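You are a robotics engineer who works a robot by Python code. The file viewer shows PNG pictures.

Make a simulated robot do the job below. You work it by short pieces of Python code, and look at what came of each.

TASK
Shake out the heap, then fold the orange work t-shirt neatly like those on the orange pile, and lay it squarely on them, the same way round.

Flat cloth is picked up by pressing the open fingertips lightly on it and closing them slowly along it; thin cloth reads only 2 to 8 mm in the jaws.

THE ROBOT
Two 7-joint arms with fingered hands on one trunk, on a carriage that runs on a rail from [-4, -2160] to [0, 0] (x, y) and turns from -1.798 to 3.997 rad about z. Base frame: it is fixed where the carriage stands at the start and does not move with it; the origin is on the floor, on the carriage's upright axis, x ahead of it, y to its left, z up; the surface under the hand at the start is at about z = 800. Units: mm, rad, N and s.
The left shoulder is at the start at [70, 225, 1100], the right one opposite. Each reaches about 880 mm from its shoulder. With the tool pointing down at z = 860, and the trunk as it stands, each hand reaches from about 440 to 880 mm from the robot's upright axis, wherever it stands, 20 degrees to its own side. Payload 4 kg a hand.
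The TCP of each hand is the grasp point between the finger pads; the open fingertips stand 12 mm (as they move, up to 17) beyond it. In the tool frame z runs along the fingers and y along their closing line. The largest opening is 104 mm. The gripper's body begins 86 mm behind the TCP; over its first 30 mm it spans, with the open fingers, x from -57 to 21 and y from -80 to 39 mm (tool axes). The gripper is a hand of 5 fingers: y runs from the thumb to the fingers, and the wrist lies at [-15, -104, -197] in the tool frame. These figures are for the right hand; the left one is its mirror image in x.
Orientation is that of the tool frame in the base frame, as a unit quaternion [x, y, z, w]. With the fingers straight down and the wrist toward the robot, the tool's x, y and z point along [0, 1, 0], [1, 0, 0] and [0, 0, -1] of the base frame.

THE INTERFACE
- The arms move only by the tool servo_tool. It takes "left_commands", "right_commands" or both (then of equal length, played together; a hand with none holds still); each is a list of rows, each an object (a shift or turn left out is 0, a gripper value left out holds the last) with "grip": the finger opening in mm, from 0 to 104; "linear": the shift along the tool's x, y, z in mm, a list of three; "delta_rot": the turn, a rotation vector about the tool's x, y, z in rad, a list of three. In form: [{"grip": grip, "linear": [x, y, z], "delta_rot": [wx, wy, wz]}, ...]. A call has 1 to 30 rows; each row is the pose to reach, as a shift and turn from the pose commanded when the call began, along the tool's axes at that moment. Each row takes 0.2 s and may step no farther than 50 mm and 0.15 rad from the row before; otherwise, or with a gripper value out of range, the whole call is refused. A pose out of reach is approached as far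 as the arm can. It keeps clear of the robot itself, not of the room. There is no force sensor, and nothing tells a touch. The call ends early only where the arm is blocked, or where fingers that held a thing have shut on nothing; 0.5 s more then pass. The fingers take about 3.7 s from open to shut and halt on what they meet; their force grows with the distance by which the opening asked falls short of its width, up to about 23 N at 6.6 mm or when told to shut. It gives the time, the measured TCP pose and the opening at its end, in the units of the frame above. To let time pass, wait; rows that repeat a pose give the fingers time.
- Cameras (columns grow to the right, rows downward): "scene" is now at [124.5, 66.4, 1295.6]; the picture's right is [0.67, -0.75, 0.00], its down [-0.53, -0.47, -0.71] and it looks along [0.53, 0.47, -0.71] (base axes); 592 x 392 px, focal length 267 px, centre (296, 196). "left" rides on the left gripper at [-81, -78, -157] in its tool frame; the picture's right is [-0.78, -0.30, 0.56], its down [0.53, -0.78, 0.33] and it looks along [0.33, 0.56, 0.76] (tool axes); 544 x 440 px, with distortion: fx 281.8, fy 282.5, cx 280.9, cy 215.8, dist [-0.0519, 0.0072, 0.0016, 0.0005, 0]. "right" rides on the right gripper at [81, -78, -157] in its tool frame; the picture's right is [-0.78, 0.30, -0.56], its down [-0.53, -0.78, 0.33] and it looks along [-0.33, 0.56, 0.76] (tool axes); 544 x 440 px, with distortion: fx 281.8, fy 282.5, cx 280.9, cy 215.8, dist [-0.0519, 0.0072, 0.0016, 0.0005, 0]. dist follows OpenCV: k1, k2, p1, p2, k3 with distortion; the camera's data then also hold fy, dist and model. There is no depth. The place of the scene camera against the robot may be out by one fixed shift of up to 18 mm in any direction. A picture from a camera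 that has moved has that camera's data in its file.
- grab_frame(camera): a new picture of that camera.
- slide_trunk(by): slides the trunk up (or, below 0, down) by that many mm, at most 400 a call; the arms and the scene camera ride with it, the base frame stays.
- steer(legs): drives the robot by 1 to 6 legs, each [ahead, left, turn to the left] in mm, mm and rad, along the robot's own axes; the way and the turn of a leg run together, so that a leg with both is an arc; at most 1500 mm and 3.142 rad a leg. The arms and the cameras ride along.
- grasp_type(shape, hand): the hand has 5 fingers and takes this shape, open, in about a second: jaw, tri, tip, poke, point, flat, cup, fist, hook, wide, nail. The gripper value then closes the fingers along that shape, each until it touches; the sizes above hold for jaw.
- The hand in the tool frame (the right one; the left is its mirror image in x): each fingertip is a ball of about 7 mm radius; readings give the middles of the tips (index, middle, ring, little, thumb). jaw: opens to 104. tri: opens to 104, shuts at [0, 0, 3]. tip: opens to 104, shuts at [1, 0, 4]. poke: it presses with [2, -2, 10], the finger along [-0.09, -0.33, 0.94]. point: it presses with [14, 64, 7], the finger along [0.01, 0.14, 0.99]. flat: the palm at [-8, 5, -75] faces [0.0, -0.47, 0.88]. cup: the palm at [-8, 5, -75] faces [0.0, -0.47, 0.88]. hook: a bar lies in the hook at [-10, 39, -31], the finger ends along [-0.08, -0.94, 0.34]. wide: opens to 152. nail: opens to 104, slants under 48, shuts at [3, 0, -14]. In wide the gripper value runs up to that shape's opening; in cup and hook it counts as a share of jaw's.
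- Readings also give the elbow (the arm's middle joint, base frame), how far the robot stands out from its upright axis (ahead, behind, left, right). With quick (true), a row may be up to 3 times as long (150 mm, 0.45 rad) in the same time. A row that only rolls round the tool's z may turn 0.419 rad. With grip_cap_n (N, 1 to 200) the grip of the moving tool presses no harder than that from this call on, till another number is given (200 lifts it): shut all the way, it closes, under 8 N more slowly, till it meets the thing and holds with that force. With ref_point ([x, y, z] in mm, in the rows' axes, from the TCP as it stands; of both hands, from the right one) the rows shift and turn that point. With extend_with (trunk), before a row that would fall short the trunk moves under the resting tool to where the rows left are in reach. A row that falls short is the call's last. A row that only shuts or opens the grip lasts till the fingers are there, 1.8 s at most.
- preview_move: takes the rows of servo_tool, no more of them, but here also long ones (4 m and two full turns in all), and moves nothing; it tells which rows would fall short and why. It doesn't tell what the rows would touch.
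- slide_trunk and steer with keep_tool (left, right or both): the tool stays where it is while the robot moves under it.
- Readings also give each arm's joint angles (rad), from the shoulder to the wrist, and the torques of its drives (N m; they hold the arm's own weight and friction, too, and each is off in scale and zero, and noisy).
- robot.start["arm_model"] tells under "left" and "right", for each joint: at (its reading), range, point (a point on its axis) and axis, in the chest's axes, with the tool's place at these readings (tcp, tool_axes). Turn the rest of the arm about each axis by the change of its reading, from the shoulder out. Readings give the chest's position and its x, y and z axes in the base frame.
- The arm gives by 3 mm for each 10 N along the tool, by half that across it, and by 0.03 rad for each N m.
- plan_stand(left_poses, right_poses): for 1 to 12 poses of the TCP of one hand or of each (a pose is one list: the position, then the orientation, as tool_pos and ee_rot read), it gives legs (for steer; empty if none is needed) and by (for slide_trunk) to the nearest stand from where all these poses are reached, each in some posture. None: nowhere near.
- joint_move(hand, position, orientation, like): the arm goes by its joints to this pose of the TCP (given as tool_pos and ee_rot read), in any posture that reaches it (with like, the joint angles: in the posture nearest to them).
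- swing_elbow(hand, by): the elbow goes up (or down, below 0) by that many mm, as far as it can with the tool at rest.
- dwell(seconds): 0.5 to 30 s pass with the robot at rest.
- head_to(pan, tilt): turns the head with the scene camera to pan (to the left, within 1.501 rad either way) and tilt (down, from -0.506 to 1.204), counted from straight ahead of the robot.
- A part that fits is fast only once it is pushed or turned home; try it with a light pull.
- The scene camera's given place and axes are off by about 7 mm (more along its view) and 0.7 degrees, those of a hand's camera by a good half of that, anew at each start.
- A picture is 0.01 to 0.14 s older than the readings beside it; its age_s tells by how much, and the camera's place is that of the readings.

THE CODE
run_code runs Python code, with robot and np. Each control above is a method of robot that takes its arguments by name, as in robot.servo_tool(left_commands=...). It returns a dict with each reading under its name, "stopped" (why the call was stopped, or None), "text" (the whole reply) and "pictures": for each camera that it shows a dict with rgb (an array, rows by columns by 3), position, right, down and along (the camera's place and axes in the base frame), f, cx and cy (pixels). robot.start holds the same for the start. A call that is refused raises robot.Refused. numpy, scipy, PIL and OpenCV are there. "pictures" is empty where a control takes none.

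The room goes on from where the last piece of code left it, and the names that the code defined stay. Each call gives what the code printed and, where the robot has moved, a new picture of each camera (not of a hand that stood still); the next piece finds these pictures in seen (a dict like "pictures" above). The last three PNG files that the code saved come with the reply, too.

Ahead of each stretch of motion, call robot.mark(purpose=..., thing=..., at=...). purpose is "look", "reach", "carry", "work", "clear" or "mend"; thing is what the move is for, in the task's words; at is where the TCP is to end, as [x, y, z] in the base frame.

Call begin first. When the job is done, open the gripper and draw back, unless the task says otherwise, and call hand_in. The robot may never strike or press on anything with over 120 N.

Request:
begin()

```text
The code runs in /workdir/runs/start0.
time_s: 0.0
left_tool_pos: [405.4, 446.5, 1075.2]
left_ee_rot: [0.707, 0.707, 0.0, 0.0]
left_opening: 103.5
left_shape: jaw
left_fingertips: [[-6.5, 57.7, 2.9], [10.7, 58.5, 3.4], [27.9, 60.7, 0.3], [43.7, 56.7, -18.9], [0.5, -59.2, 2.1]]
left_joint angles: [0.168, 1.37, 0.602, 2.065, 1.466, -1.756, 0.382]
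left_joint torques: [6.19, 9.97, 4.69, 0.65, -0.36, 0.63, 0.05]
left_elbow: [96.0, 560.0, 1047.0]
right_tool_pos: [623.7, -31.5, 1090.2]
right_ee_rot: [0.707, 0.708, 0.001, -0.002]
right_opening: 103.7
right_shape: jaw
right_fingertips: [[6.3, 57.9, 3.2], [-11.3, 59.0, 3.8], [-28.0, 59.2, 0.1], [-42.7, 56.5, -18.7], [0.1, -59.3, 1.3]]
right_joint angles: [1.765, 0.326, -1.278, 1.459, -2.007, 1.649, -2.087]
right_joint torques: [24.02, -0.77, 10.59, -0.94, -1.0, -0.5, -0.21]
right_elbow: [391.0, -316.0, 1169.0]
trunk travel left (down, up): [-595.0, 345.0]
robot x, y, heading: [0.5, -2.4, -0.003]
stands out: [700.0, 230.0, 630.0, 2380.0]
chest position: [0.0, -0.1, 1100.0]
chest axes: [[1.0, 0.0, 0.0], [0.0, 1.0, 0.0], [0.0, 0.0, 1.0]]
head pan, tilt: [0.728, 0.784]
at 0 s; pictures: scene, right, left
```

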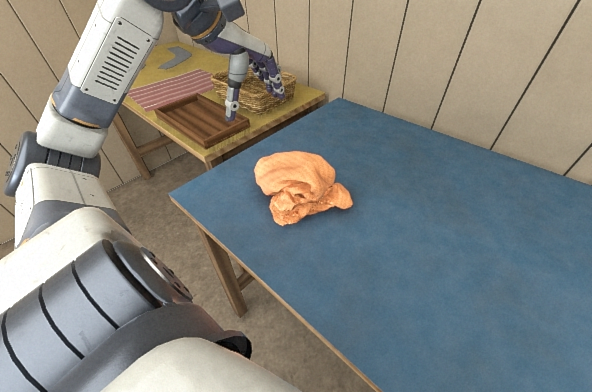

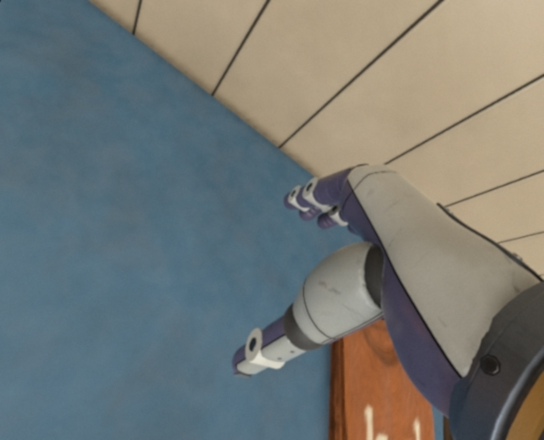

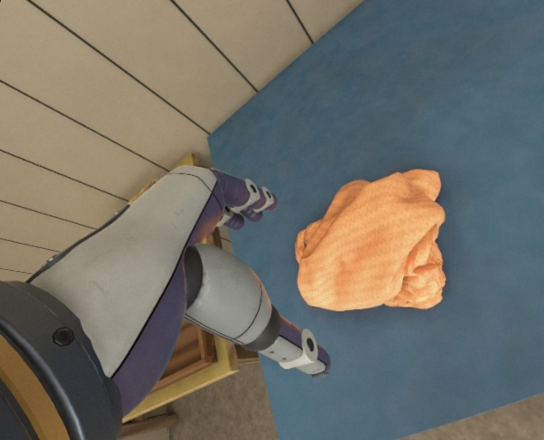

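```python
import json, cv2
from PIL import Image
print({k:(v if k not in('pictures','arm_model','text') else '...') for k,v in robot.start.items()})
print(robot.start['arm_model'])
for k,p in robot.start['pictures'].items():
    print(k,{a:b for a,b in p.items() if a!='rgb'})
P0=robot.start['pictures']
robot.mark(purpose="look", thing="orange pile", at=[623.7,-31.5,1090.2])
r=robot.head_to(pan=-0.6,tilt=0.7)
print(r['text'])
print(r['pictures'].keys())
```

```text
{'stopped': None, 'text': '...', 'time_s': 0.0, 'left_tool_pos': [405.4, 446.5, 1075.2], 'left_ee_rot': [0.707, 0.707, 0.0, 0.0], 'left_opening': 103.5, 'left_shape': 'jaw', 'left_fingertips': [[-6.5, 57.7, 2.9], [10.7, 58.5, 3.4], [27.9, 60.7, 0.3], [43.7, 56.7, -18.9], [0.5, -59.2, 2.1]], 'left_joint angles': [0.168, 1.37, 0.602, 2.065, 1.466, -1.756, 0.382], 'left_joint torques': [6.19, 9.97, 4.69, 0.65, -0.36, 0.63, 0.05], 'left_elbow': [96.0, 560.0, 1047.0], 'right_tool_pos': [623.7, -31.5, 1090.2], 'right_ee_rot': [0.707, 0.708, 0.001, -0.002], 'right_opening': 103.7, 'right_shape': 'jaw', 'right_fingertips': [[6.3, 57.9, 3.2], [-11.3, 59.0, 3.8], [-28.0, 59.2, 0.1], [-42.7, 56.5, -18.7], [0.1, -59.3, 1.3]], 'right_joint angles': [1.765, 0.326, -1.278, 1.459, -2.007, 1.649, -2.087], 'right_joint torques': [24.02, -0.77, 10.59, -0.94, -1.0, -0.5, -0.21], 'right_elbow': [391.0, -316.0, 1169.0], 'trunk travel left (down, up)': [-595.0, 345.0], 'robot x, y, heading': [0.5, -2.4, -0.003], 'stands out': [700.0, 230.0, 630.0, 2380.0], 'chest position': [0.0, -0.1, 1100.0], 'chest axes': [[1.0, 0.0, 0.0], [0.0, 1.0, 0.0], [0.0, 0.0, 1.0]], 'head pan, tilt': [0.728, 0.784], 'pictures': '...', 'arm_model': '...'}
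{'left': {'at': [0.16808, 1.36973, 0.60127, 2.0656, 1.4666, -1.75563, 0.3817], 'range': [[-1.15192, 2.96706], [-0.40143, 2.56563], [-2.56563, 2.56563], [0.03491, 2.51327], [-2.86234, 2.86234], [-2.00713, 2.00713], [-3.00197, 3.00197]], 'point': [[70.0, 155.0, 0.0], [70.0, 225.0, 0.0], [73.4, 324.9, -20.1], [95.7, 560.4, -53.3], [166.5, 541.3, 21.0], [300.9, 461.7, 172.4], [334.0, 461.6, 128.5]], 'axis': [[0.0, -1.0, 0.0], [0.9859, 0.0, 0.1673], [-0.0334, -0.9798, 0.1969], [0.6929, -0.1647, -0.702], [-0.618, 0.3658, -0.6959], [-0.2973, -0.9282, -0.2239], [-0.6018, 0.0002, 0.7987]], 'slides': [False, False, False, False, False, False, False], 'tcp': [405.4, 446.6, -24.8], 'tool_axes': [[-0.0001, 1.0, -0.0003], [1.0, 0.0001, -0.0001], [-0.0001, -0.0003, -1.0]]}, 'right': {'at': [1.7654, 0.32655, -1.27741, 1.45979, -2.00661, 1.64864, -2.08811], 'range': [[-1.15192, 2.96706], [-0.40143, 2.56563], [-2.56563, 2.56563], [0.03491, 2.51327], [-2.86234, 2.86234], [-2.00713, 2.00713], [-3.00197, 3.00197]], 'point': [[70.0, -155.0, 0.0], [70.0, -225.0, 0.0], [164.8, -257.7, 18.7], [390.8, -315.9, 69.1], [444.3, -235.7, 109.0], [519.7, -47.3, 187.6], [552.7, -47.1, 143.6]], 'axis': [[0.0, -1.0, 0.0], [0.1933, 0.0, -0.9811], [0.9293, -0.3208, 0.1831], [-0.2761, -0.274, 0.9213], [0.3467, 0.8656, 0.3613], [-0.696, 0.4957, -0.5195], [0.5999, 0.0039, -0.8001]], 'slides': [False, False, False, False, False, False, False], 'tcp': [623.7, -31.4, -9.8], 'tool_axes': [[-0.0013, 1.0, 0.0038], [1.0, 0.0014, -0.0024], [-0.0024, 0.0038, -1.0]]}}
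scene {'position': array([ 124.5,   66.4, 1295.6]), 'right': array([ 0.6655, -0.7464,  0.    ]), 'down': array([-0.5272, -0.4701, -0.7078]), 'along': array([ 0.5283,  0.4711, -0.7064]), 'f': 267.0, 'cx': 296.0, 'cy': 196.0, 'age_s': 0.076}
right {'position': array([ 545.2,   49.2, 1248. ]), 'right': array([ 0.298 , -0.7788,  0.5519]), 'down': array([-0.7776, -0.5335, -0.3329]), 'along': array([ 0.5537, -0.3299, -0.7646]), 'f': 281.8, 'cx': 280.9, 'cy': 215.8, 'fy': 282.5, 'dist': array([-0.0519,  0.0072,  0.0016,  0.0005,  0.    ]), 'model': 'radial', 'age_s': 0.088}
left {'position': array([ 328. ,  365.4, 1232.1]), 'right': array([-0.2971, -0.7753, -0.5573]), 'down': array([-0.7766,  0.5358, -0.3313]), 'along': array([ 0.5556,  0.3343, -0.7613]), 'f': 281.8, 'cx': 280.9, 'cy': 215.8, 'fy': 282.5, 'dist': array([-0.0519,  0.0072,  0.0016,  0.0005,  0.    ]), 'model': 'radial', 'age_s': 0.084}
time_s: 1.9
left_tool_pos: [405.4, 446.5, 1075.2]
left_ee_rot: [0.707, 0.707, 0.0, 0.0]
left_opening: 103.5
left_shape: jaw
left_fingertips: [[-6.5, 57.7, 2.9], [10.7, 58.5, 3.4], [27.9, 60.7, 0.3], [43.7, 56.7, -18.9], [0.5, -59.2, 2.1]]
left_joint angles: [0.168, 1.37, 0.602, 2.066, 1.466, -1.756, 0.382]
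left_joint torques: [6.15, 9.9, 4.28, 0.82, -0.44, 0.66, 0.08]
left_elbow: [96.0, 560.0, 1047.0]
right_tool_pos: [623.7, -31.5, 1090.2]
right_ee_rot: [0.707, 0.708, 0.001, -0.002]
right_opening: 103.7
right_shape: jaw
right_fingertips: [[6.3, 57.9, 3.2], [-11.3, 59.0, 3.8], [-28.0, 59.2, 0.1], [-42.7, 56.5, -18.7], [0.1, -59.3, 1.3]]
right_joint angles: [1.765, 0.326, -1.278, 1.459, -2.007, 1.649, -2.087]
right_joint torques: [23.83, -0.83, 10.23, -1.28, -1.0, -0.44, -0.21]
right_elbow: [391.0, -316.0, 1169.0]
trunk travel left (down, up): [-595.0, 345.0]
robot x, y, heading: [0.5, -2.4, -0.003]
stands out: [700.0, 230.0, 630.0, 2380.0]
chest position: [0.0, -0.1, 1100.0]
chest axes: [[1.0, 0.0, 0.0], [0.0, 1.0, 0.0], [0.0, 0.0, 1.0]]
head pan, tilt: [-0.6, 0.7]
dict_keys([])
at 2 s; pictures: scene
```

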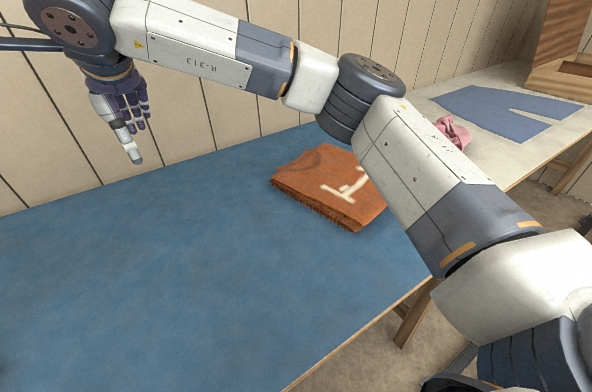

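```python
def und(p,uv):
    uv=np.atleast_2d(np.array(uv,float))
    if 'dist' in p:
        K=np.array([[p['f'],0,p['cx']],[0,p.get('fy',p['f']),p['cy']],[0,0,1]])
        return cv2.undistortPoints(uv.reshape(-1,1,2),K,np.array(p['dist'],float)).reshape(-1,2)
    return (uv-[p['cx'],p['cy']])/p['f']
def ray(p,uv):
    n=und(p,uv)
    return n[:,:1]*np.array(p['right'])+n[:,1:]*np.array(p['down'])+np.array(p['along'])
def bp(p,uv,z=800):
    d=ray(p,uv); o=np.array(p['position'])
    return o+d*((z-o[2])/d[:,2:])
def proj(p,X):
    X=np.atleast_2d(np.array(X,float))-np.array(p['position'])
    c=np.stack([X@np.array(p['right']),X@np.array(p['down']),X@np.array(p['along'])],1)
    zz=np.where(c[:,2]>1e-3,c[:,2],np.nan)
    x=c[:,0]/zz;y=c[:,1]/zz
    if 'dist' in p:
        k1,k2,p1,p2,k3=p['dist']; r2=x*x+y*y
        r2=np.where(r2>3.0,np.nan,r2)
        s=1+k1*r2+k2*r2*r2+k3*r2**3
        x,y=x*s+2*p1*x*y+p2*(r2+2*x*x), y*s+p1*(r2+2*y*y)+2*p2*x*y
    return np.stack([x*p['f']+p['cx'],y*p.get('fy',p['f'])+p['cy']],1)
def ortho(p,xr,yr,z=800,s=1.0,grid=100):
    # top view: up = +x, left = +y
    xs=np.arange(xr[1],xr[0],-1/s); ys=np.arange(yr[1],yr[0],-1/s)
    X,Y=np.meshgrid(xs,ys,indexing='ij')
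    uv=proj(p,np.stack([X.ravel(),Y.ravel(),np.full(X.size,z)],1))
    uv=np.nan_to_num(uv,nan=-100).astype(np.float32)
    im=cv2.remap(np.ascontiguousarray(p['rgb']),uv[:,0].reshape(X.shape),uv[:,1].reshape(X.shape),cv2.INTER_CUBIC)
    if grid:
        im=im.copy(); ov=im.copy()
        for x in range(int(np.ceil(xr[0]/grid))*grid,int(xr[1])+1,grid):
            v=int(round((xr[1]-x)*s)); cv2.line(ov,(0,v),(im.shape[1],v),(255,255,255),1); cv2.putText(im,str(x),(2,v-2),0,0.4,(255,255,0),1);cv2.putText(ov,str(x),(2,v-2),0,0.4,(255,255,0),1)
        for y in range(int(np.ceil(yr[0]/grid))*grid,int(yr[1])+1,grid):
            u=int(round((yr[1]-y)*s)); cv2.line(ov,(u,0),(u,im.shape[0]),(255,255,255),1); cv2.putText(im,str(y),(u+2,12),0,0.4,(255,255,0),1);cv2.putText(ov,str(y),(u+2,12),0,0.4,(255,255,0),1)
        im=cv2.addWeighted(im,0.7,ov,0.3,0)
    return im
def save(im,name): Image.fromarray(im).save(name)
def zoom(p,box,k=3,name='z.png'):
    im=p['rgb'][box[1]:box[3],box[0]:box[2]]
    im=cv2.resize(im,None,fx=k,fy=k,interpolation=cv2.INTER_CUBIC); save(im,name)
P1=seen['scene']
print({a:b for a,b in P1.items() if a!='rgb'})
save(ortho(P0['scene'],(100,1100),(-300,900),s=0.8),'a.png')
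save(ortho(P1,(100,1100),(-1000,400),s=0.8),'b.png')
zoom(P1,(250,120,420,250),6,'c.png')
```

```text
{'position': array([ 136.5,  -59.4, 1304.3]), 'right': array([-0.5654, -0.8248,  0.    ]), 'down': array([-0.5311,  0.3641, -0.7651]), 'along': array([ 0.6311, -0.4326, -0.6439]), 'f': 267.0, 'cx': 296.0, 'cy': 196.0, 'age_s': 0.099}
at 2 s; pictures: a.png, b.png, c.png
```

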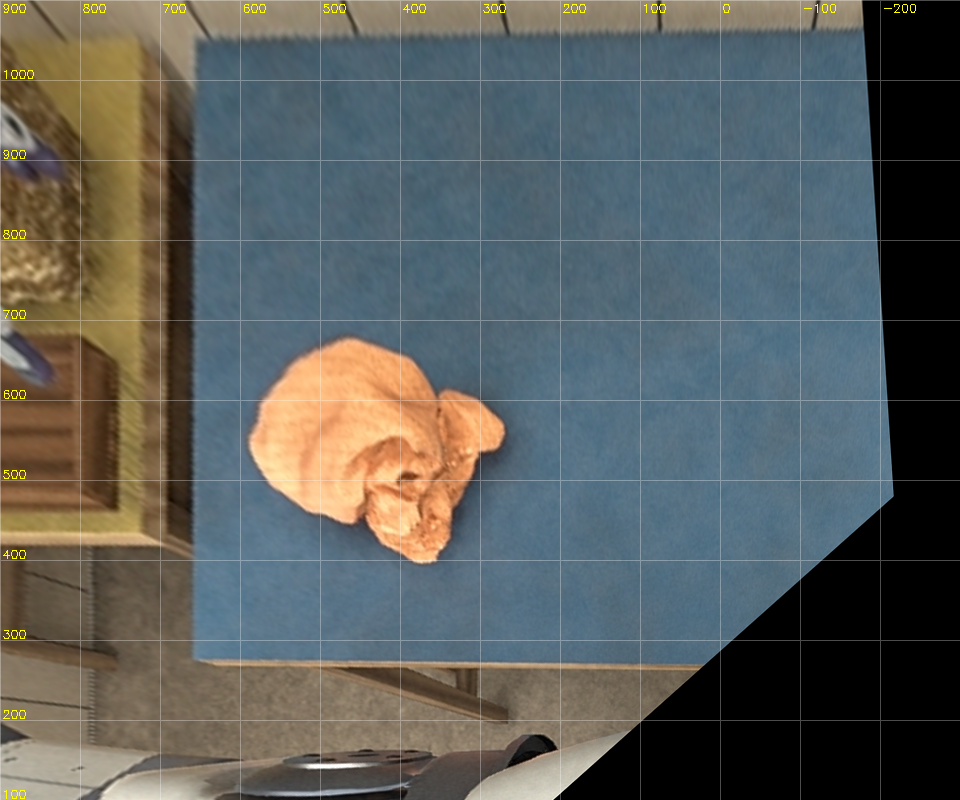

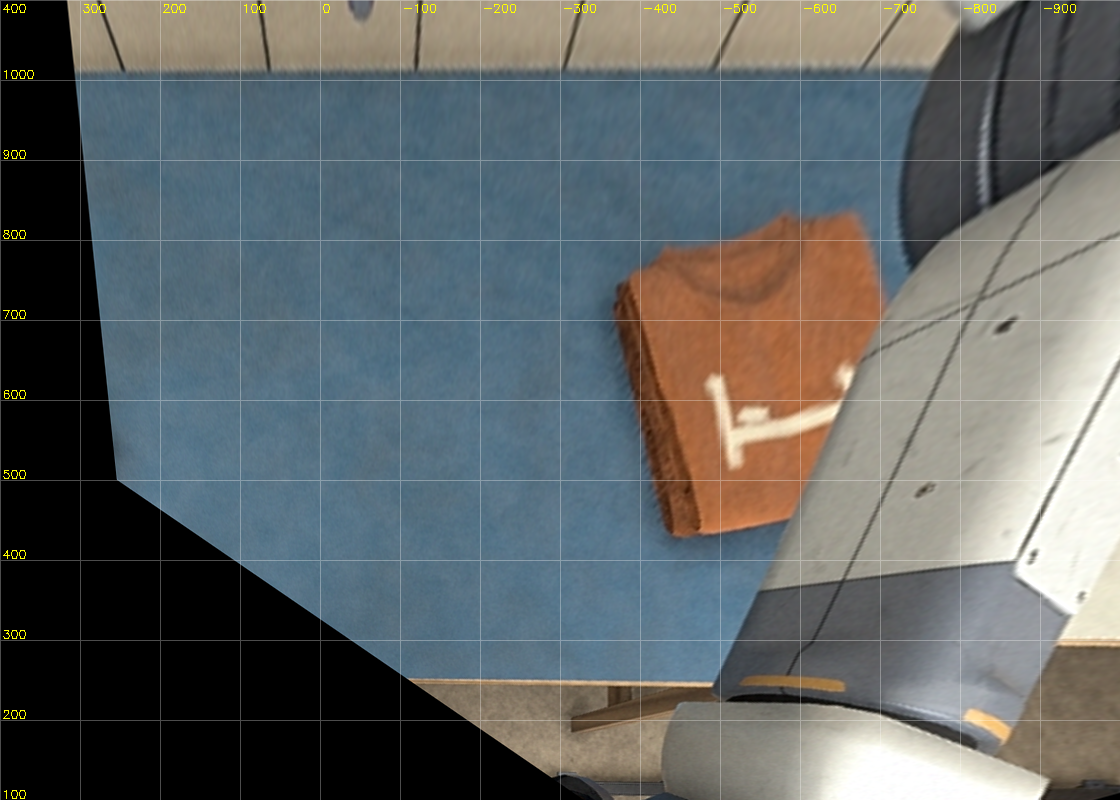

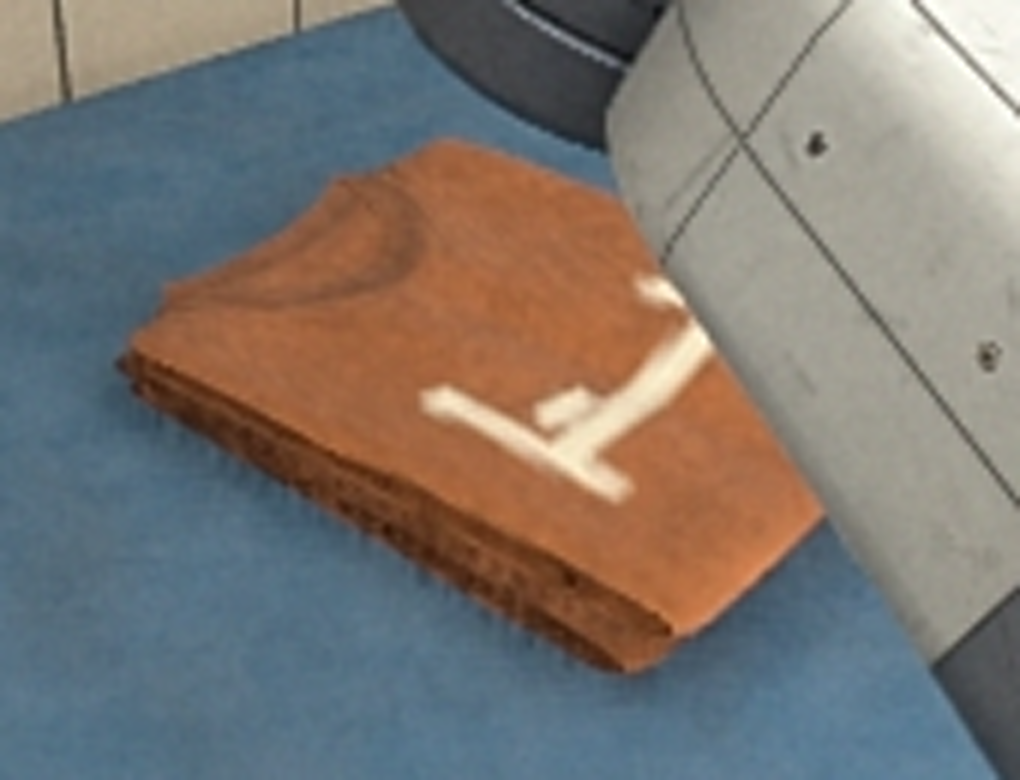

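```python
zoom(P0['left'],(280,150,470,330),5,'a.png')
zoom(P0['scene'],(240,135,370,240),7,'b.png')
a=ortho(P0['left'],(100,1100),(-300,900),s=0.6); b=ortho(P0['right'],(100,1100),(-900,300),s=0.6)
save(np.hstack([a,b]),'c.png')
print([m for m in dir(robot) if not m.startswith('_')])
```

```text
['Refused', 'start']
at 2 s; pictures: a.png, b.png, c.png
```

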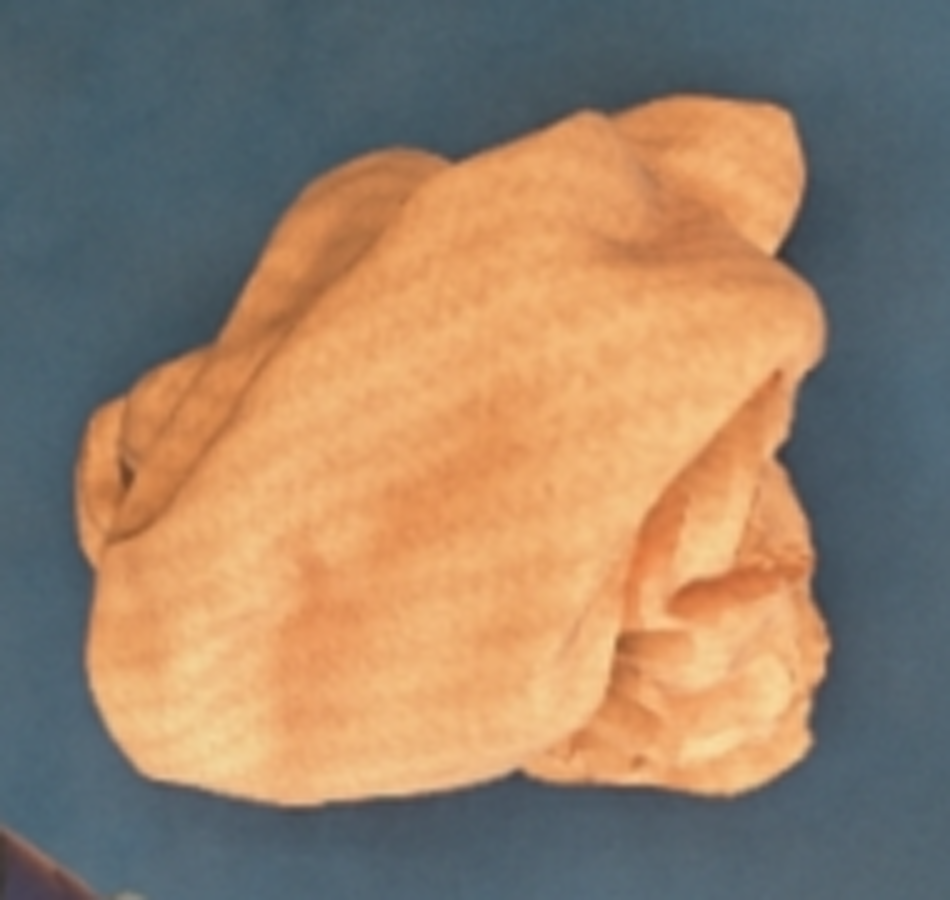

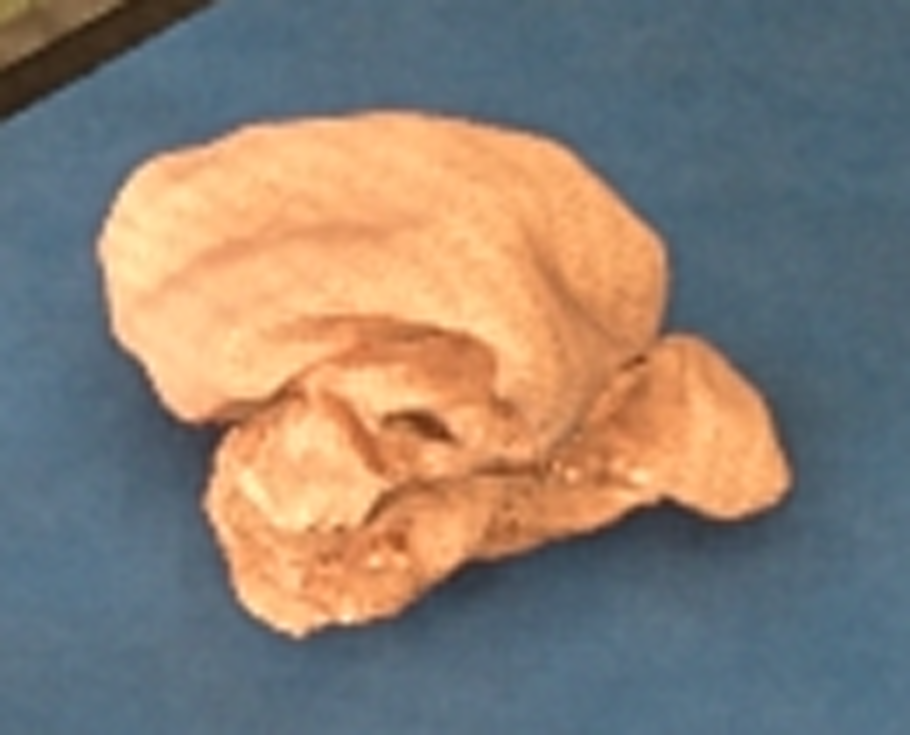

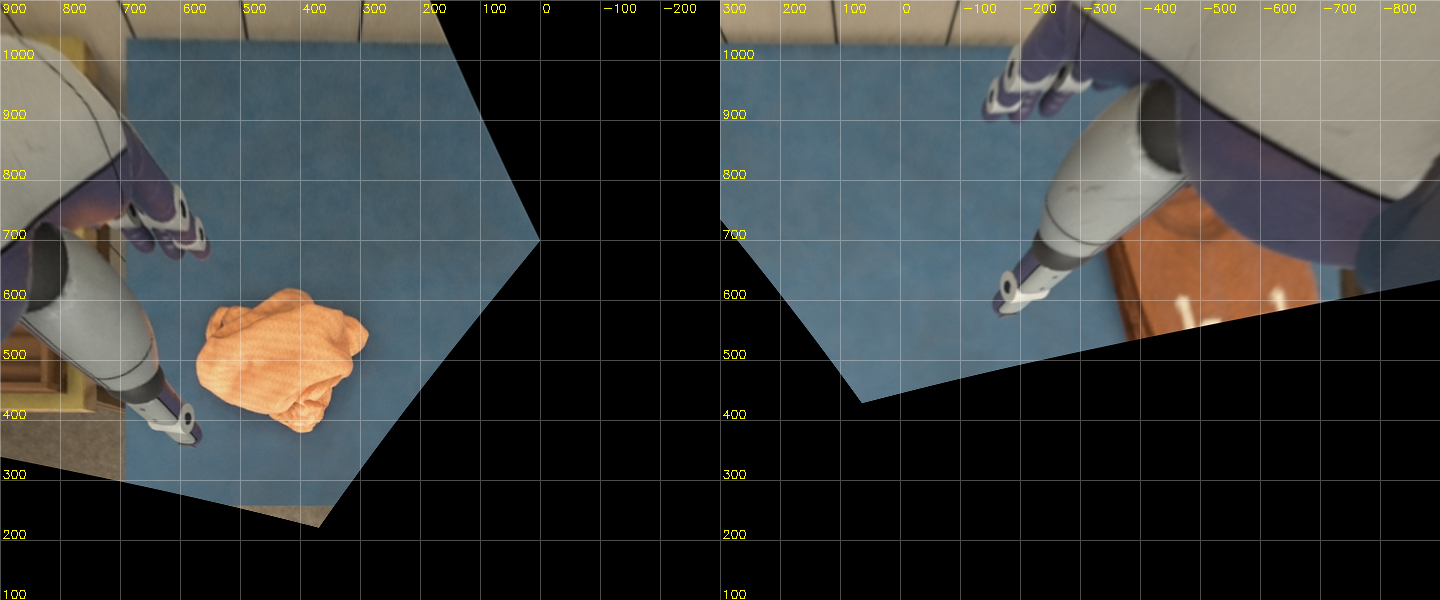

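```python
from scipy.spatial.transform import Rotation as Rot, Slerp
from scipy.optimize import least_squares
from scipy.ndimage import map_coordinates, gaussian_filter
def blueness(rgb):
    f=rgb.astype(float); return (f[...,2]-f[...,0])/(f.sum(2)+30)
def edge_pts(p,A,B,inward,n=25,w=45):
    # table edge A->B (xy), inward = xy dir to the table
    b=gaussian_filter(blueness(p['rgb']),0.6); out=[]
    H,W=b.shape
    for t in np.linspace(0,1,n):
        c=np.array(A)*(1-t)+np.array(B)*t
        s=np.linspace(-w,w,181)
        X=np.c_[c[0]+s*inward[0],c[1]+s*inward[1],np.full(s.size,800)]
        uv=proj(p,X)
        if np.isnan(uv).any() or uv.min()<1 or uv[:,0].max()>W-2 or uv[:,1].max()>H-2: continue
        v=map_coordinates(b,[uv[:,1],uv[:,0]],order=1)
        hi=np.median(v[-20:]); lo=np.median(v[:20])
        if hi<0.06 or lo>-0.02: continue
        th=(hi+lo)/2
        i=np.where(v<th)[0].max()
        if i>=179: continue
        a=(th-v[i])/(v[i+1]-v[i]); out.append(uv[i]*(1-a)+uv[i+1]*a)
    return np.array(out)
obs=[]
for nm,cam,p in (('s0','scene',P0['scene']),('s1','scene',P1),('l0','left',P0['left']),('r0','right',P0['right'])):
    for e,(A,B,inw) in {'far':((1030,640),(1030,-680),(-1,0)),'near':((260,620),(260,-650),(1,0)),'left':((300,675),(990,675),(0,-1))}.items():
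        q=edge_pts(p,A,B,inw,n=40,w=55)
        if len(q)>2:
            g=bp(p,q); k=0 if e!='left' else 1
            co=np.polyfit(g[:,1-k],g[:,k],1); res=g[:,k]-np.polyval(co,g[:,1-k])
            keep=np.abs(g[:,k]-np.median(g[:,k]))<12
            print(nm,e,len(q),keep.sum(),np.round(g[keep][[0,-1],:2]).tolist(),res.std().round(1))
            obs.append((cam,p,e,q[keep]))
zoom(P0['scene'],(200,30,310,135),8,'a.png')
zoom(P1,(90,80,170,175),9,'b.png')
for nm,p,h in (('s0',P0['scene'],'left'),('s1',P1,'right'),('l',P0['left'],'left'),('r',P0['right'],'right')):
    R=Rot.from_quat(robot.start[h+'_ee_rot']); T=np.array(robot.start[h+'_tool_pos'])+R.apply(robot.start[h+'_fingertips'])
    print(nm,proj(p,T).round(1).tolist())
```

```text
s0 far 25 25 [[1051.0, 640.0], [1064.0, -172.0]] 0.9
s0 near 17 17 [[276.0, 620.0], [271.0, 99.0]] 0.3
s0 left 40 40 [[300.0, 660.0], [990.0, 663.0]] 1.0
s1 far 29 29 [[1011.0, 268.0], [1013.0, -680.0]] 0.8
s1 near 11 10 [[252.0, -194.0], [250.0, -487.0]] 7.4
l0 far 14 14 [[1036.0, 640.0], [1027.0, 200.0]] 0.7
l0 left 19 15 [[318.0, 692.0], [990.0, 690.0]] 8.7
r0 far 19 16 [[1028.0, 335.0], [1026.0, -375.0]] 9.4
s0 [[268.1, 93.9], [262.3, 91.4], [257.0, 87.1], [249.0, 75.6], [215.6, 114.6]]
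s1 [[104.5, 133.0], [115.8, 130.5], [125.2, 126.2], [130.2, 114.9], [117.6, 160.8]]
l [[269.6, 200.5], [253.5, 211.8], [235.1, 219.7], [205.2, 226.6], [316.0, 360.8]]
r [[293.0, 199.6], [309.4, 210.8], [327.3, 220.0], [356.1, 224.9], [247.3, 358.3]]
at 2 s; pictures: a.png, b.png
```

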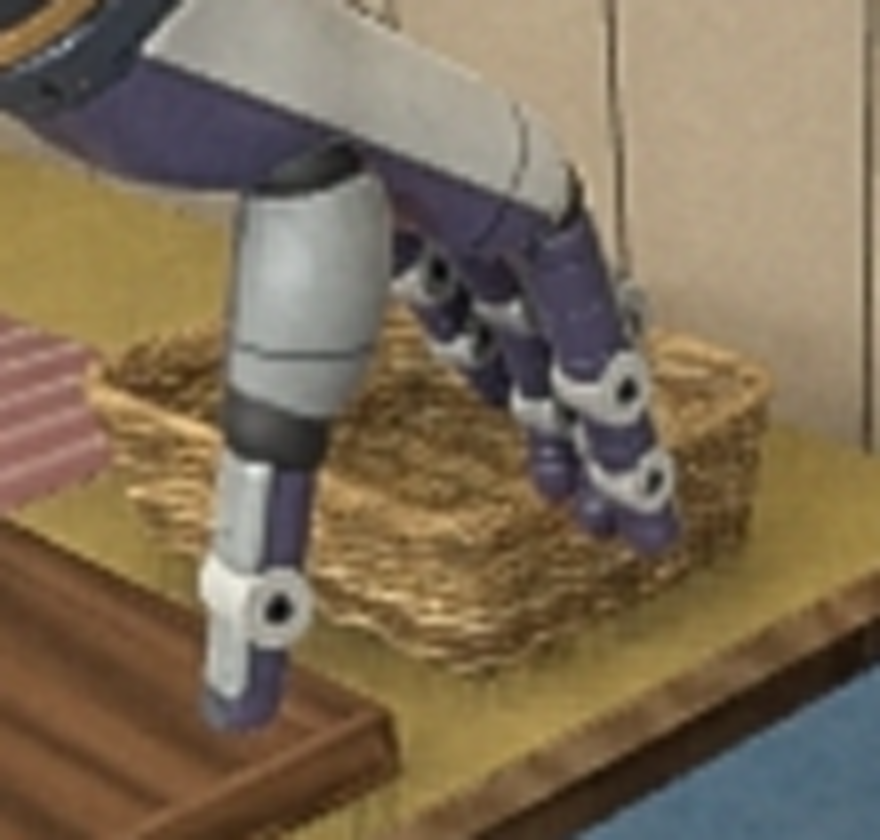

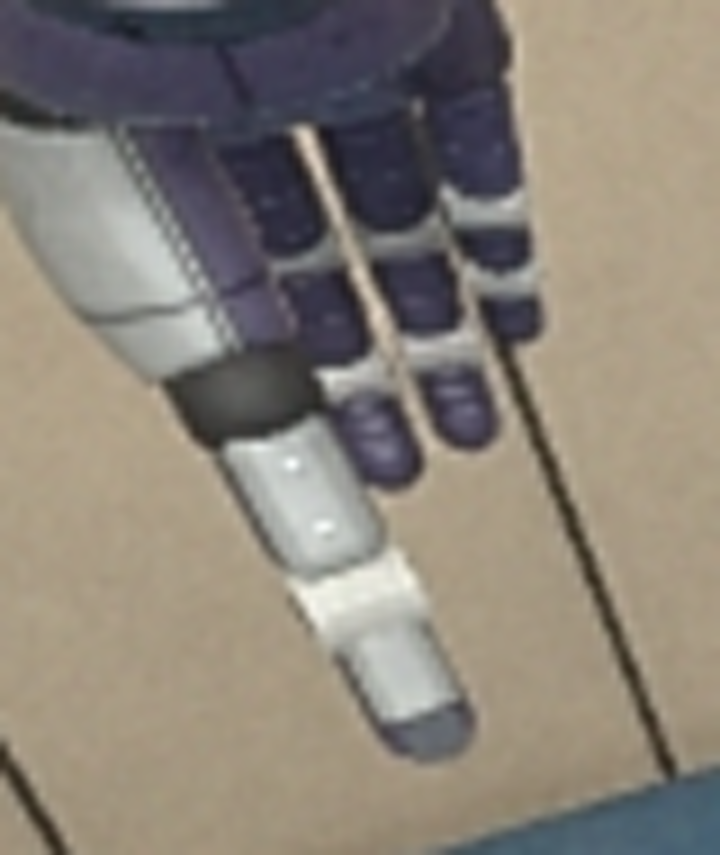

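```python
CAL={'scene':np.zeros(9),'left':np.zeros(9),'right':np.zeros(9)}
def cor(p,cam,c=None):
    c=CAL[cam] if c is None else c
    M=np.stack([p['right'],p['down'],p['along']],1).astype(float)
    U,_,Vt=np.linalg.svd(M); M=U@Vt
    M2=M@Rot.from_rotvec(c[3:6]).as_matrix()
    q=dict(p); q['position']=np.array(p['position'])+M@c[:3]+c[6:9]
    q['right'],q['down'],q['along']=M2[:,0],M2[:,1],M2[:,2]
    return q
def tips(rd,h):
    return np.array(rd[h+'_tool_pos'])+Rot.from_quat(rd[h+'_ee_rot']).apply(rd[h+'_fingertips'])
TL=tips(robot.start,'left');TR=tips(robot.start,'right')
ptobs=[('scene',P0['scene'],TL[[4,0,1,2]],np.array([[229.9,116.6],[280.5,94.8],[274.5,93.0],[268.9,88.9]])),
       ('scene',P1,TR[[4,1,2,3]],np.array([[137.1,159.3],[132.6,130.3],[141.3,126],[146.7,114.5]]))]
def unpack(x):
    return {'scene':x[:9],'left':np.r_[x[9:15],0,0,0],'right':np.r_[x[15:21],0,0,0]},x[21:]
def resid(x):
    C,t=unpack(x); xn,xf,yl,yaw,z=t[:5]; r=[]
    for cam,p,e,q in obs:
        g=bp(cor(p,cam,C[cam]),q,z)
        u=g[:,0]*np.cos(yaw)+g[:,1]*np.sin(yaw); v=-g[:,0]*np.sin(yaw)+g[:,1]*np.cos(yaw)
        d={'far':u-xf,'near':u-xn,'left':v-yl}[e]
        r.append(d/(1.5*np.sqrt(len(q)/3)))
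    for cam,p,X,uv in ptobs:
        r.append((proj(cor(p,cam,C[cam]),X)-uv).ravel()/1.2)
    r.append(x[:9]/np.array([7,7,10,.012,.012,.012,10,10,10]))
    r.append(x[9:21]/np.array([3,3,4,.006,.006,.006]*2))
    r.append([(z-800)/5,yaw/0.01])
    return np.concatenate(r)
x0=np.r_[np.zeros(21),258,1030,690,0,800]
sol=least_squares(resid,x0,loss='soft_l1',x_scale=np.r_[[5,5,5,.01,.01,.01,5,5,5],[5,5,5,.01,.01,.01]*2,5,5,5,.01,5])
C,t=unpack(sol.x); np.set_printoptions(suppress=True,precision=4,linewidth=150)
print(C,t,sol.cost); CAL.update(C)
for cam,p,X,uv in ptobs: print((proj(cor(p,cam),X)-uv).round(1).tolist())
a=ortho(cor(P0['scene'],'scene'),(200,1100),(100,800),s=0.8); b=ortho(cor(P0['left'],'left'),(200,1100),(100,800),s=0.8)
save(np.hstack([a,b]),'a.png')
a=ortho(cor(P1,'scene'),(200,1100),(-900,-200),z=840,s=0.8); b=ortho(cor(P0['right'],'right'),(200,1100),(-900,-200),z=840,s=0.8)
save(np.hstack([a,b]),'b.png')
```

```text
{'scene': array([-6.777 ,  2.1497, -4.4395,  0.0023, -0.0175,  0.0052, -2.7866,  9.1926, -0.288 ]), 'left': array([-0.7267,  0.1147, -0.1747, -0.0005,  0.0027, -0.0041,  0.    ,  0.    ,  0.    ]), 'right': array([ 0.4172, -0.5415, -0.1954,  0.0017,  0.0016, -0.001 ,  0.    ,  0.    ,  0.    ])} [ 255.4394 1025.4838  688.899    -0.0028  802.8714] 10.299661868945106
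[[-0.3, -0.1], [-0.1, 0.5], [-0.0, -0.1], [0.2, -0.3]]
[[-0.5, -0.5], [0.1, -0.1], [0.3, -0.1], [-0.2, 0.4]]
at 2 s; pictures: a.png, b.png
```

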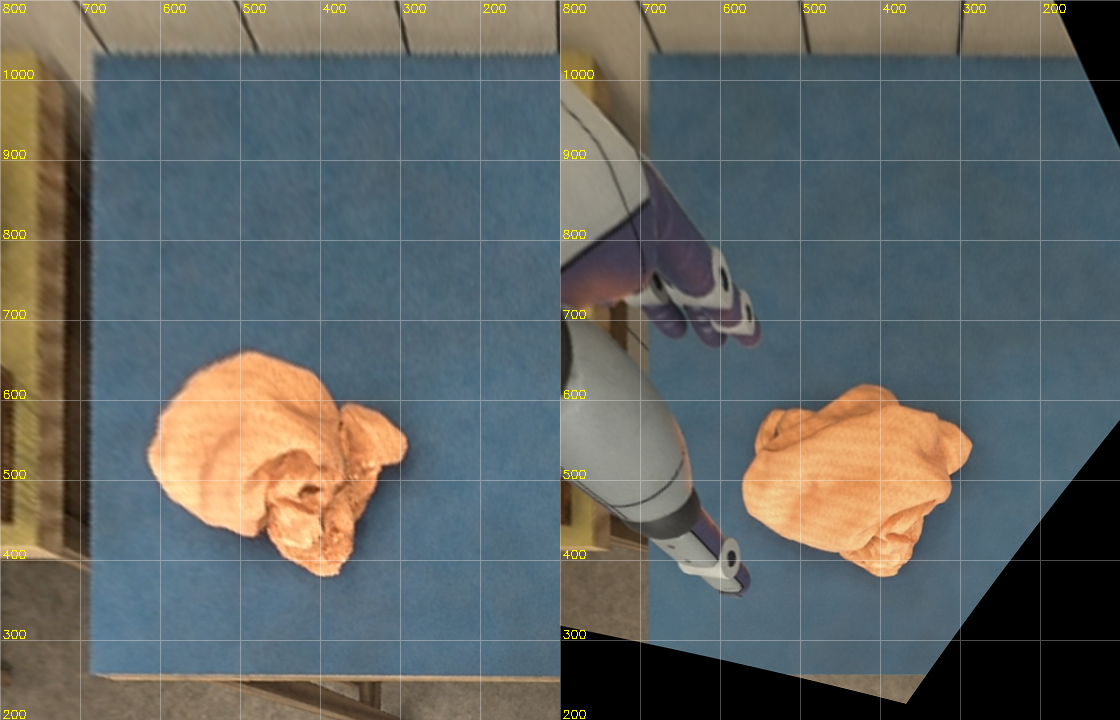

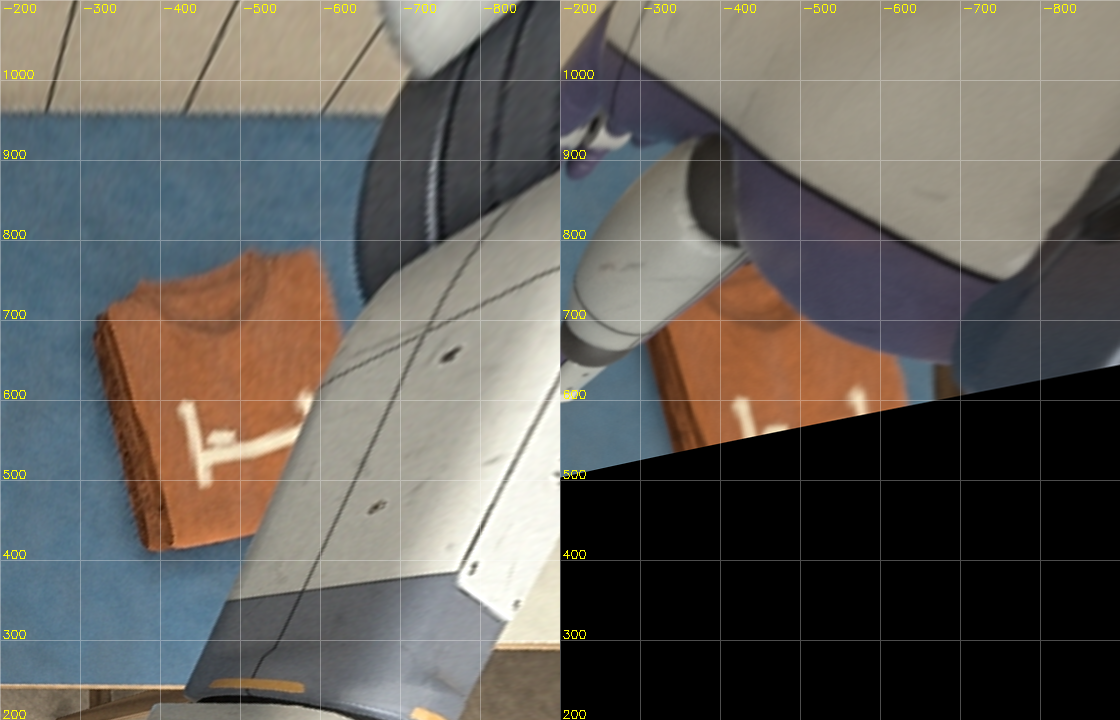

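```python
from scipy.interpolate import CubicSpline, PchipInterpolator
AM=robot.start['arm_model']
def fk(h,q,full=False):
    m=AM[h]; R=np.eye(3); t=np.zeros(3); pts=[]; axs=[]
    for i in range(7):
        a=np.array(m['axis'][i]); a=a/np.linalg.norm(a); p=np.array(m['point'][i])
        pts.append(R@p+t); axs.append(R@a)
        Ri=Rot.from_rotvec(a*(q[i]-m['at'][i])).as_matrix()
        t=R@(p-Ri@p)+t; R=R@Ri
    T=R@np.array(m['tcp'])+t; A=R@np.array(m['tool_axes']).T
    return (T,A,np.array(pts),np.array(axs)) if full else (T,A)
def ik(h,pos,R,q0,chest=(0,0,1100),head=0.,it=120,margin=0.05):
    Rc=Rot.from_euler('z',head).as_matrix()
    p=Rc.T@(np.array(pos,float)-chest); Rt=Rc.T@R.as_matrix()
    rg=np.array(AM[h]['range']); lo=rg[:,0]+margin; hi=rg[:,1]-margin; q=np.clip(np.array(q0,float),lo,hi)
    for k in range(it):
        T,A,pts,axs=fk(h,q,True)
        e=np.r_[(p-T)/300,Rot.from_matrix(Rt@A.T).as_rotvec()]
        if np.linalg.norm(e)<2e-3: break
        J=np.vstack([np.cross(axs,T-pts).T/300,axs.T])
        for _ in range(3):
            dq=J.T@np.linalg.solve(J@J.T+2e-3*np.eye(6),e)
            bad=((q<=lo+1e-6)&(dq<0))|((q>=hi-1e-6)&(dq>0))
            if not bad.any(): break
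            J[:,bad]=0
        dq*=min(1,0.3/(np.abs(dq).max()+1e-9)); q=np.clip(q+dq,lo,hi)
    return q,np.linalg.norm(e[:3])*300,np.linalg.norm(e[3:]),Rc@pts[3]+chest
DOWN=Rot.from_matrix(np.array([[0,1,0],[1,0,0],[0,0,-1]]).T)
def ori(yaw=0,pitch=0,roll=0):
    # degrees. yaw: about base z; pitch>0: fingers swing forward (toward tool y); roll>0: fingers swing to the left (before yaw)
    return Rot.from_euler('z',yaw,degrees=True)*Rot.from_euler('y',-pitch,degrees=True)*Rot.from_euler('x',roll,degrees=True)*DOWN
rd=r
CMD={}
def sync(force=False):
    for h in('left','right'):
        p=np.array(rd[h+'_tool_pos'],float); R=Rot.from_quat(rd[h+'_ee_rot'])
        if force or h not in CMD: CMD[h]=(p,R)
GR={'left':104.,'right':104.}
sync(True)
def brief(x=None):
    x=x or rd
    print('t',x['time_s'],'stopped',x['stopped'],'base',x['robot x, y, heading'],'chest',x['chest position'],'head',x['head pan, tilt'])
    for h in('left','right'):
        R=Rot.from_quat(x[h+'_ee_rot'])
        print(h,x[h+'_tool_pos'],'z',R.apply([0,0,1]).round(2),'y',R.apply([0,1,0]).round(2),'open',x[h+'_opening'],'q',x[h+'_joint angles'],'elb',x[h+'_elbow'],'err',(np.array(x[h+'_tool_pos'])-CMD[h][0]).round(1),round((R.inv()*CMD[h][1]).magnitude(),3))
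def track(h,wps):
    # wps: list of (row, pos|None, Rot|None, grip|None); gives a pose for each row 1..last
    T=[0];Ps=[CMD[h][0]];Rs=[CMD[h][1]];G=[GR[h]]
    for w in wps:
        w=list(w)+[None]*(4-len(w))
        T.append(w[0]);Ps.append(Ps[-1] if w[1] is None else np.array(w[1],float));Rs.append(Rs[-1] if w[2] is None else w[2]);G.append(G[-1] if w[3] is None else w[3])
    T=np.array(T,float); t=np.arange(1,int(T[-1])+1)
    Te=np.r_[-0.5,T,T[-1]+0.5]
    def ip(V):
        V=np.array(V,float); Ve=np.concatenate([V[:1],V,V[-1:]])
        lin=np.array([np.interp(t,T,V[:,k]) for k in range(V.shape[1])]).T
        return 0.6*PchipInterpolator(Te,Ve,axis=0)(t)+0.4*lin
    P=ip(Ps)
    ang=np.r_[0,np.cumsum([(Rs[i].inv()*Rs[i+1]).magnitude()+1e-6 for i in range(len(Rs)-1)])]
    a=np.clip(ip(ang[:,None])[:,0],0,ang[-1]); RR=Slerp(ang,Rot.concatenate(Rs))(a)
    g=np.interp(t,T,G)
    return [(P[i],RR[i],g[i]) for i in range(len(t))]
def torows(h,poses):
    p0,R0=CMD[h]; out=[]; gl=GR[h]
    for p,R,g in poses:
        row={'linear':R0.inv().apply(p-p0).tolist(),'delta_rot':(R0.inv()*R).as_rotvec().tolist()}
        if abs(g-gl)>1e-6: row['grip']=float(np.clip(g,0,104)); gl=g
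        out.append(row)
    return out
def steps(h,poses):
    ps=[CMD[h]+(0,)]+poses
    return max(np.linalg.norm(ps[i+1][0]-ps[i][0]) for i in range(len(poses))),max((ps[i+1][1].inv()*ps[i][1]).magnitude() for i in range(len(poses)))
def go(left=None,right=None,preview=False,raw=False,quiet=False,**kw):
    global rd
    tr={h:(w if raw else track(h,w)) for h,w in(('left',left),('right',right)) if w}
    n=max(len(v) for v in tr.values())
    for h in tr: tr[h]=tr[h]+[tr[h][-1]]*(n-len(tr[h]))
    lim=(150,.45) if kw.get('quick') else (50,.15)
    for h in tr:
        s=steps(h,tr[h])
        if preview: print(h,'max step',np.round(s,3))
        elif s[0]>lim[0] or s[1]>lim[1]: raise Exception(f'{h} step {s}')
    if preview:
        idx=list(range(n)) if n<=30 else np.unique(np.linspace(0,n-1,30).round().astype(int))
        x=robot.preview_move(**{h+'_commands':torows(h,[tr[h][i] for i in idx]) for h in tr}); print(x['text']); return x
    k=int(np.ceil(n/30)); m=int(np.ceil(n/k))
    for i in range(0,n,m):
        rd=robot.servo_tool(**{h+'_commands':torows(h,tr[h][i:i+m]) for h in tr},**kw)
        for h in tr:
            p,R,g=tr[h][i:i+m][-1]; CMD[h]=(p,R); GR[h]=g
        if rd['stopped']: print('STOPPED',rd['stopped']); sync(True); break
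    if not quiet: brief()
    return rd
print(ori(0,30).apply([0,0,1]),ori(0,0,30).apply([0,0,1]))
x=go(left=[(8,[520,500,1000],ori(0))],right=[(12,[480,-330,1100],ori(0))],preview=True)
print([k for k in x])
for h in('left','right'):
    T,A,pts,axs=fk(h,rd[h+'_joint angles'],True); print(T,np.linalg.norm(pts[3]-pts[1]),np.linalg.norm(pts[5]-pts[3]))
```

```text
[ 0.5    0.    -0.866] [ 0.     0.5   -0.866]
left max step [23.566  0.   ]
right max step [35.675  0.001]
every row is in reach
left fingertips at the last pose, as now bent (base frame): [[578.0, 494.0, 997.0], [579.0, 511.0, 996.0], [580.0, 528.0, 1000.0], [577.0, 543.0, 1019.0], [461.0, 500.0, 998.0]]
right fingertips at the last pose, as now bent (base frame): [[538.0, -324.0, 1097.0], [539.0, -341.0, 1096.0], [539.0, -358.0, 1100.0], [537.0, -373.0, 1119.0], [421.0, -330.0, 1098.0]]
['stopped', 'text', 'every row is in reach', 'left fingertips at the last pose, as now bent (base frame)', 'right fingertips at the last pose, as now bent (base frame)', 'pictures']
[405.3267 446.7109 -24.562 ] 340.57971110609236 320.607578199595
[623.8504 -31.391  -10.2208] 340.514698208202 320.6297245821864
at 2 s; pictures: scene
```

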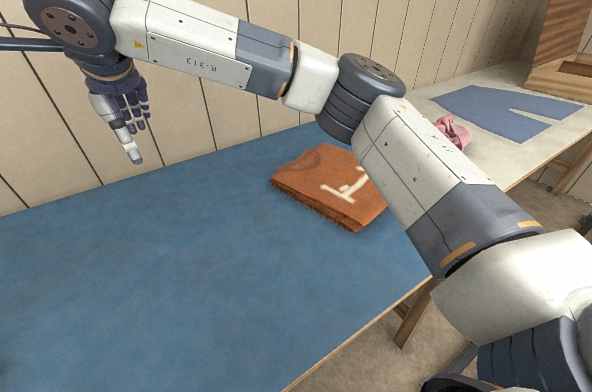

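```python
robot.mark(purpose="reach", thing="heap (orange work t-shirt)", at=[530,510,985])
go(left=[(6,[530,510,985],ori(0))])
L1=rd['pictures'].get('left'); print(rd['pictures'].keys())
```

```text
t 3.5 stopped None base [0.5, -2.4, -0.003] chest [-0.2, 0.0, 1099.7] head [-0.6, 0.7]
left [530.0, 510.3, 984.8] z [-0.  0. -1.] y [ 1.  0. -0.] open 103.7 q [-0.215, 1.805, 0.246, 1.669, 1.688, -0.937, 0.188] elb [107.0, 555.0, 1177.0] err [ 0.   0.3 -0.2] 0.003
right [623.6, -31.4, 1090.3] z [-0.  0. -1.] y [ 1.  0. -0.] open 103.7 q [1.766, 0.326, -1.278, 1.459, -2.007, 1.649, -2.089] elb [391.0, -316.0, 1169.0] err [-0.1  0.1  0.1] 0.0
dict_keys([])
at 4 s; pictures: scene, left
```

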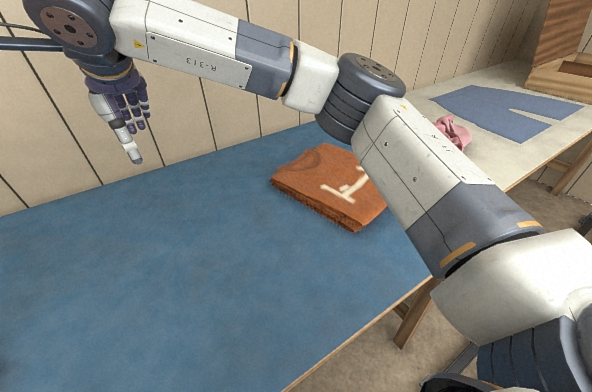

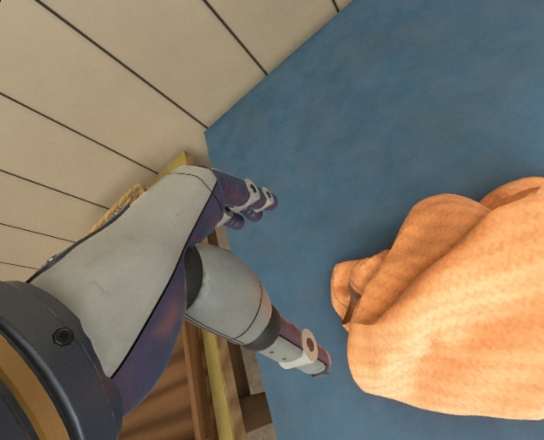

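```python
L1=seen['left']
zoom(L1,(320,165,544,430),4,'a.png')
def tri(*views):
    A=np.zeros((3,3));b=np.zeros(3);rs=[]
    for p,uv in views:
        d=ray(p,uv)[0]; d/=np.linalg.norm(d); M=np.eye(3)-np.outer(d,d); A+=M; b+=M@p['position']; rs.append((M,p['position']))
    X=np.linalg.solve(A,b); return X.round(1),[round(float(np.linalg.norm(M@(X-o))),1) for M,o in rs]
l0=cor(P0['left'],'left'); l1=cor(L1,'left'); s0=cor(P0['scene'],'scene')
print(tri((l0,(301,258)),(l1,(347,323))))
ims=[np.hstack([ortho(p,(350,680),(250,650),z=z,s=1.2,grid=50) for p in (s0,l0,l1)]) for z in (840,870)]
save(np.vstack(ims),'b.png')
```

```text
(array([501.5, 517.8, 877.4]), [3.1, 3.1])
at 4 s; pictures: a.png, b.png
```

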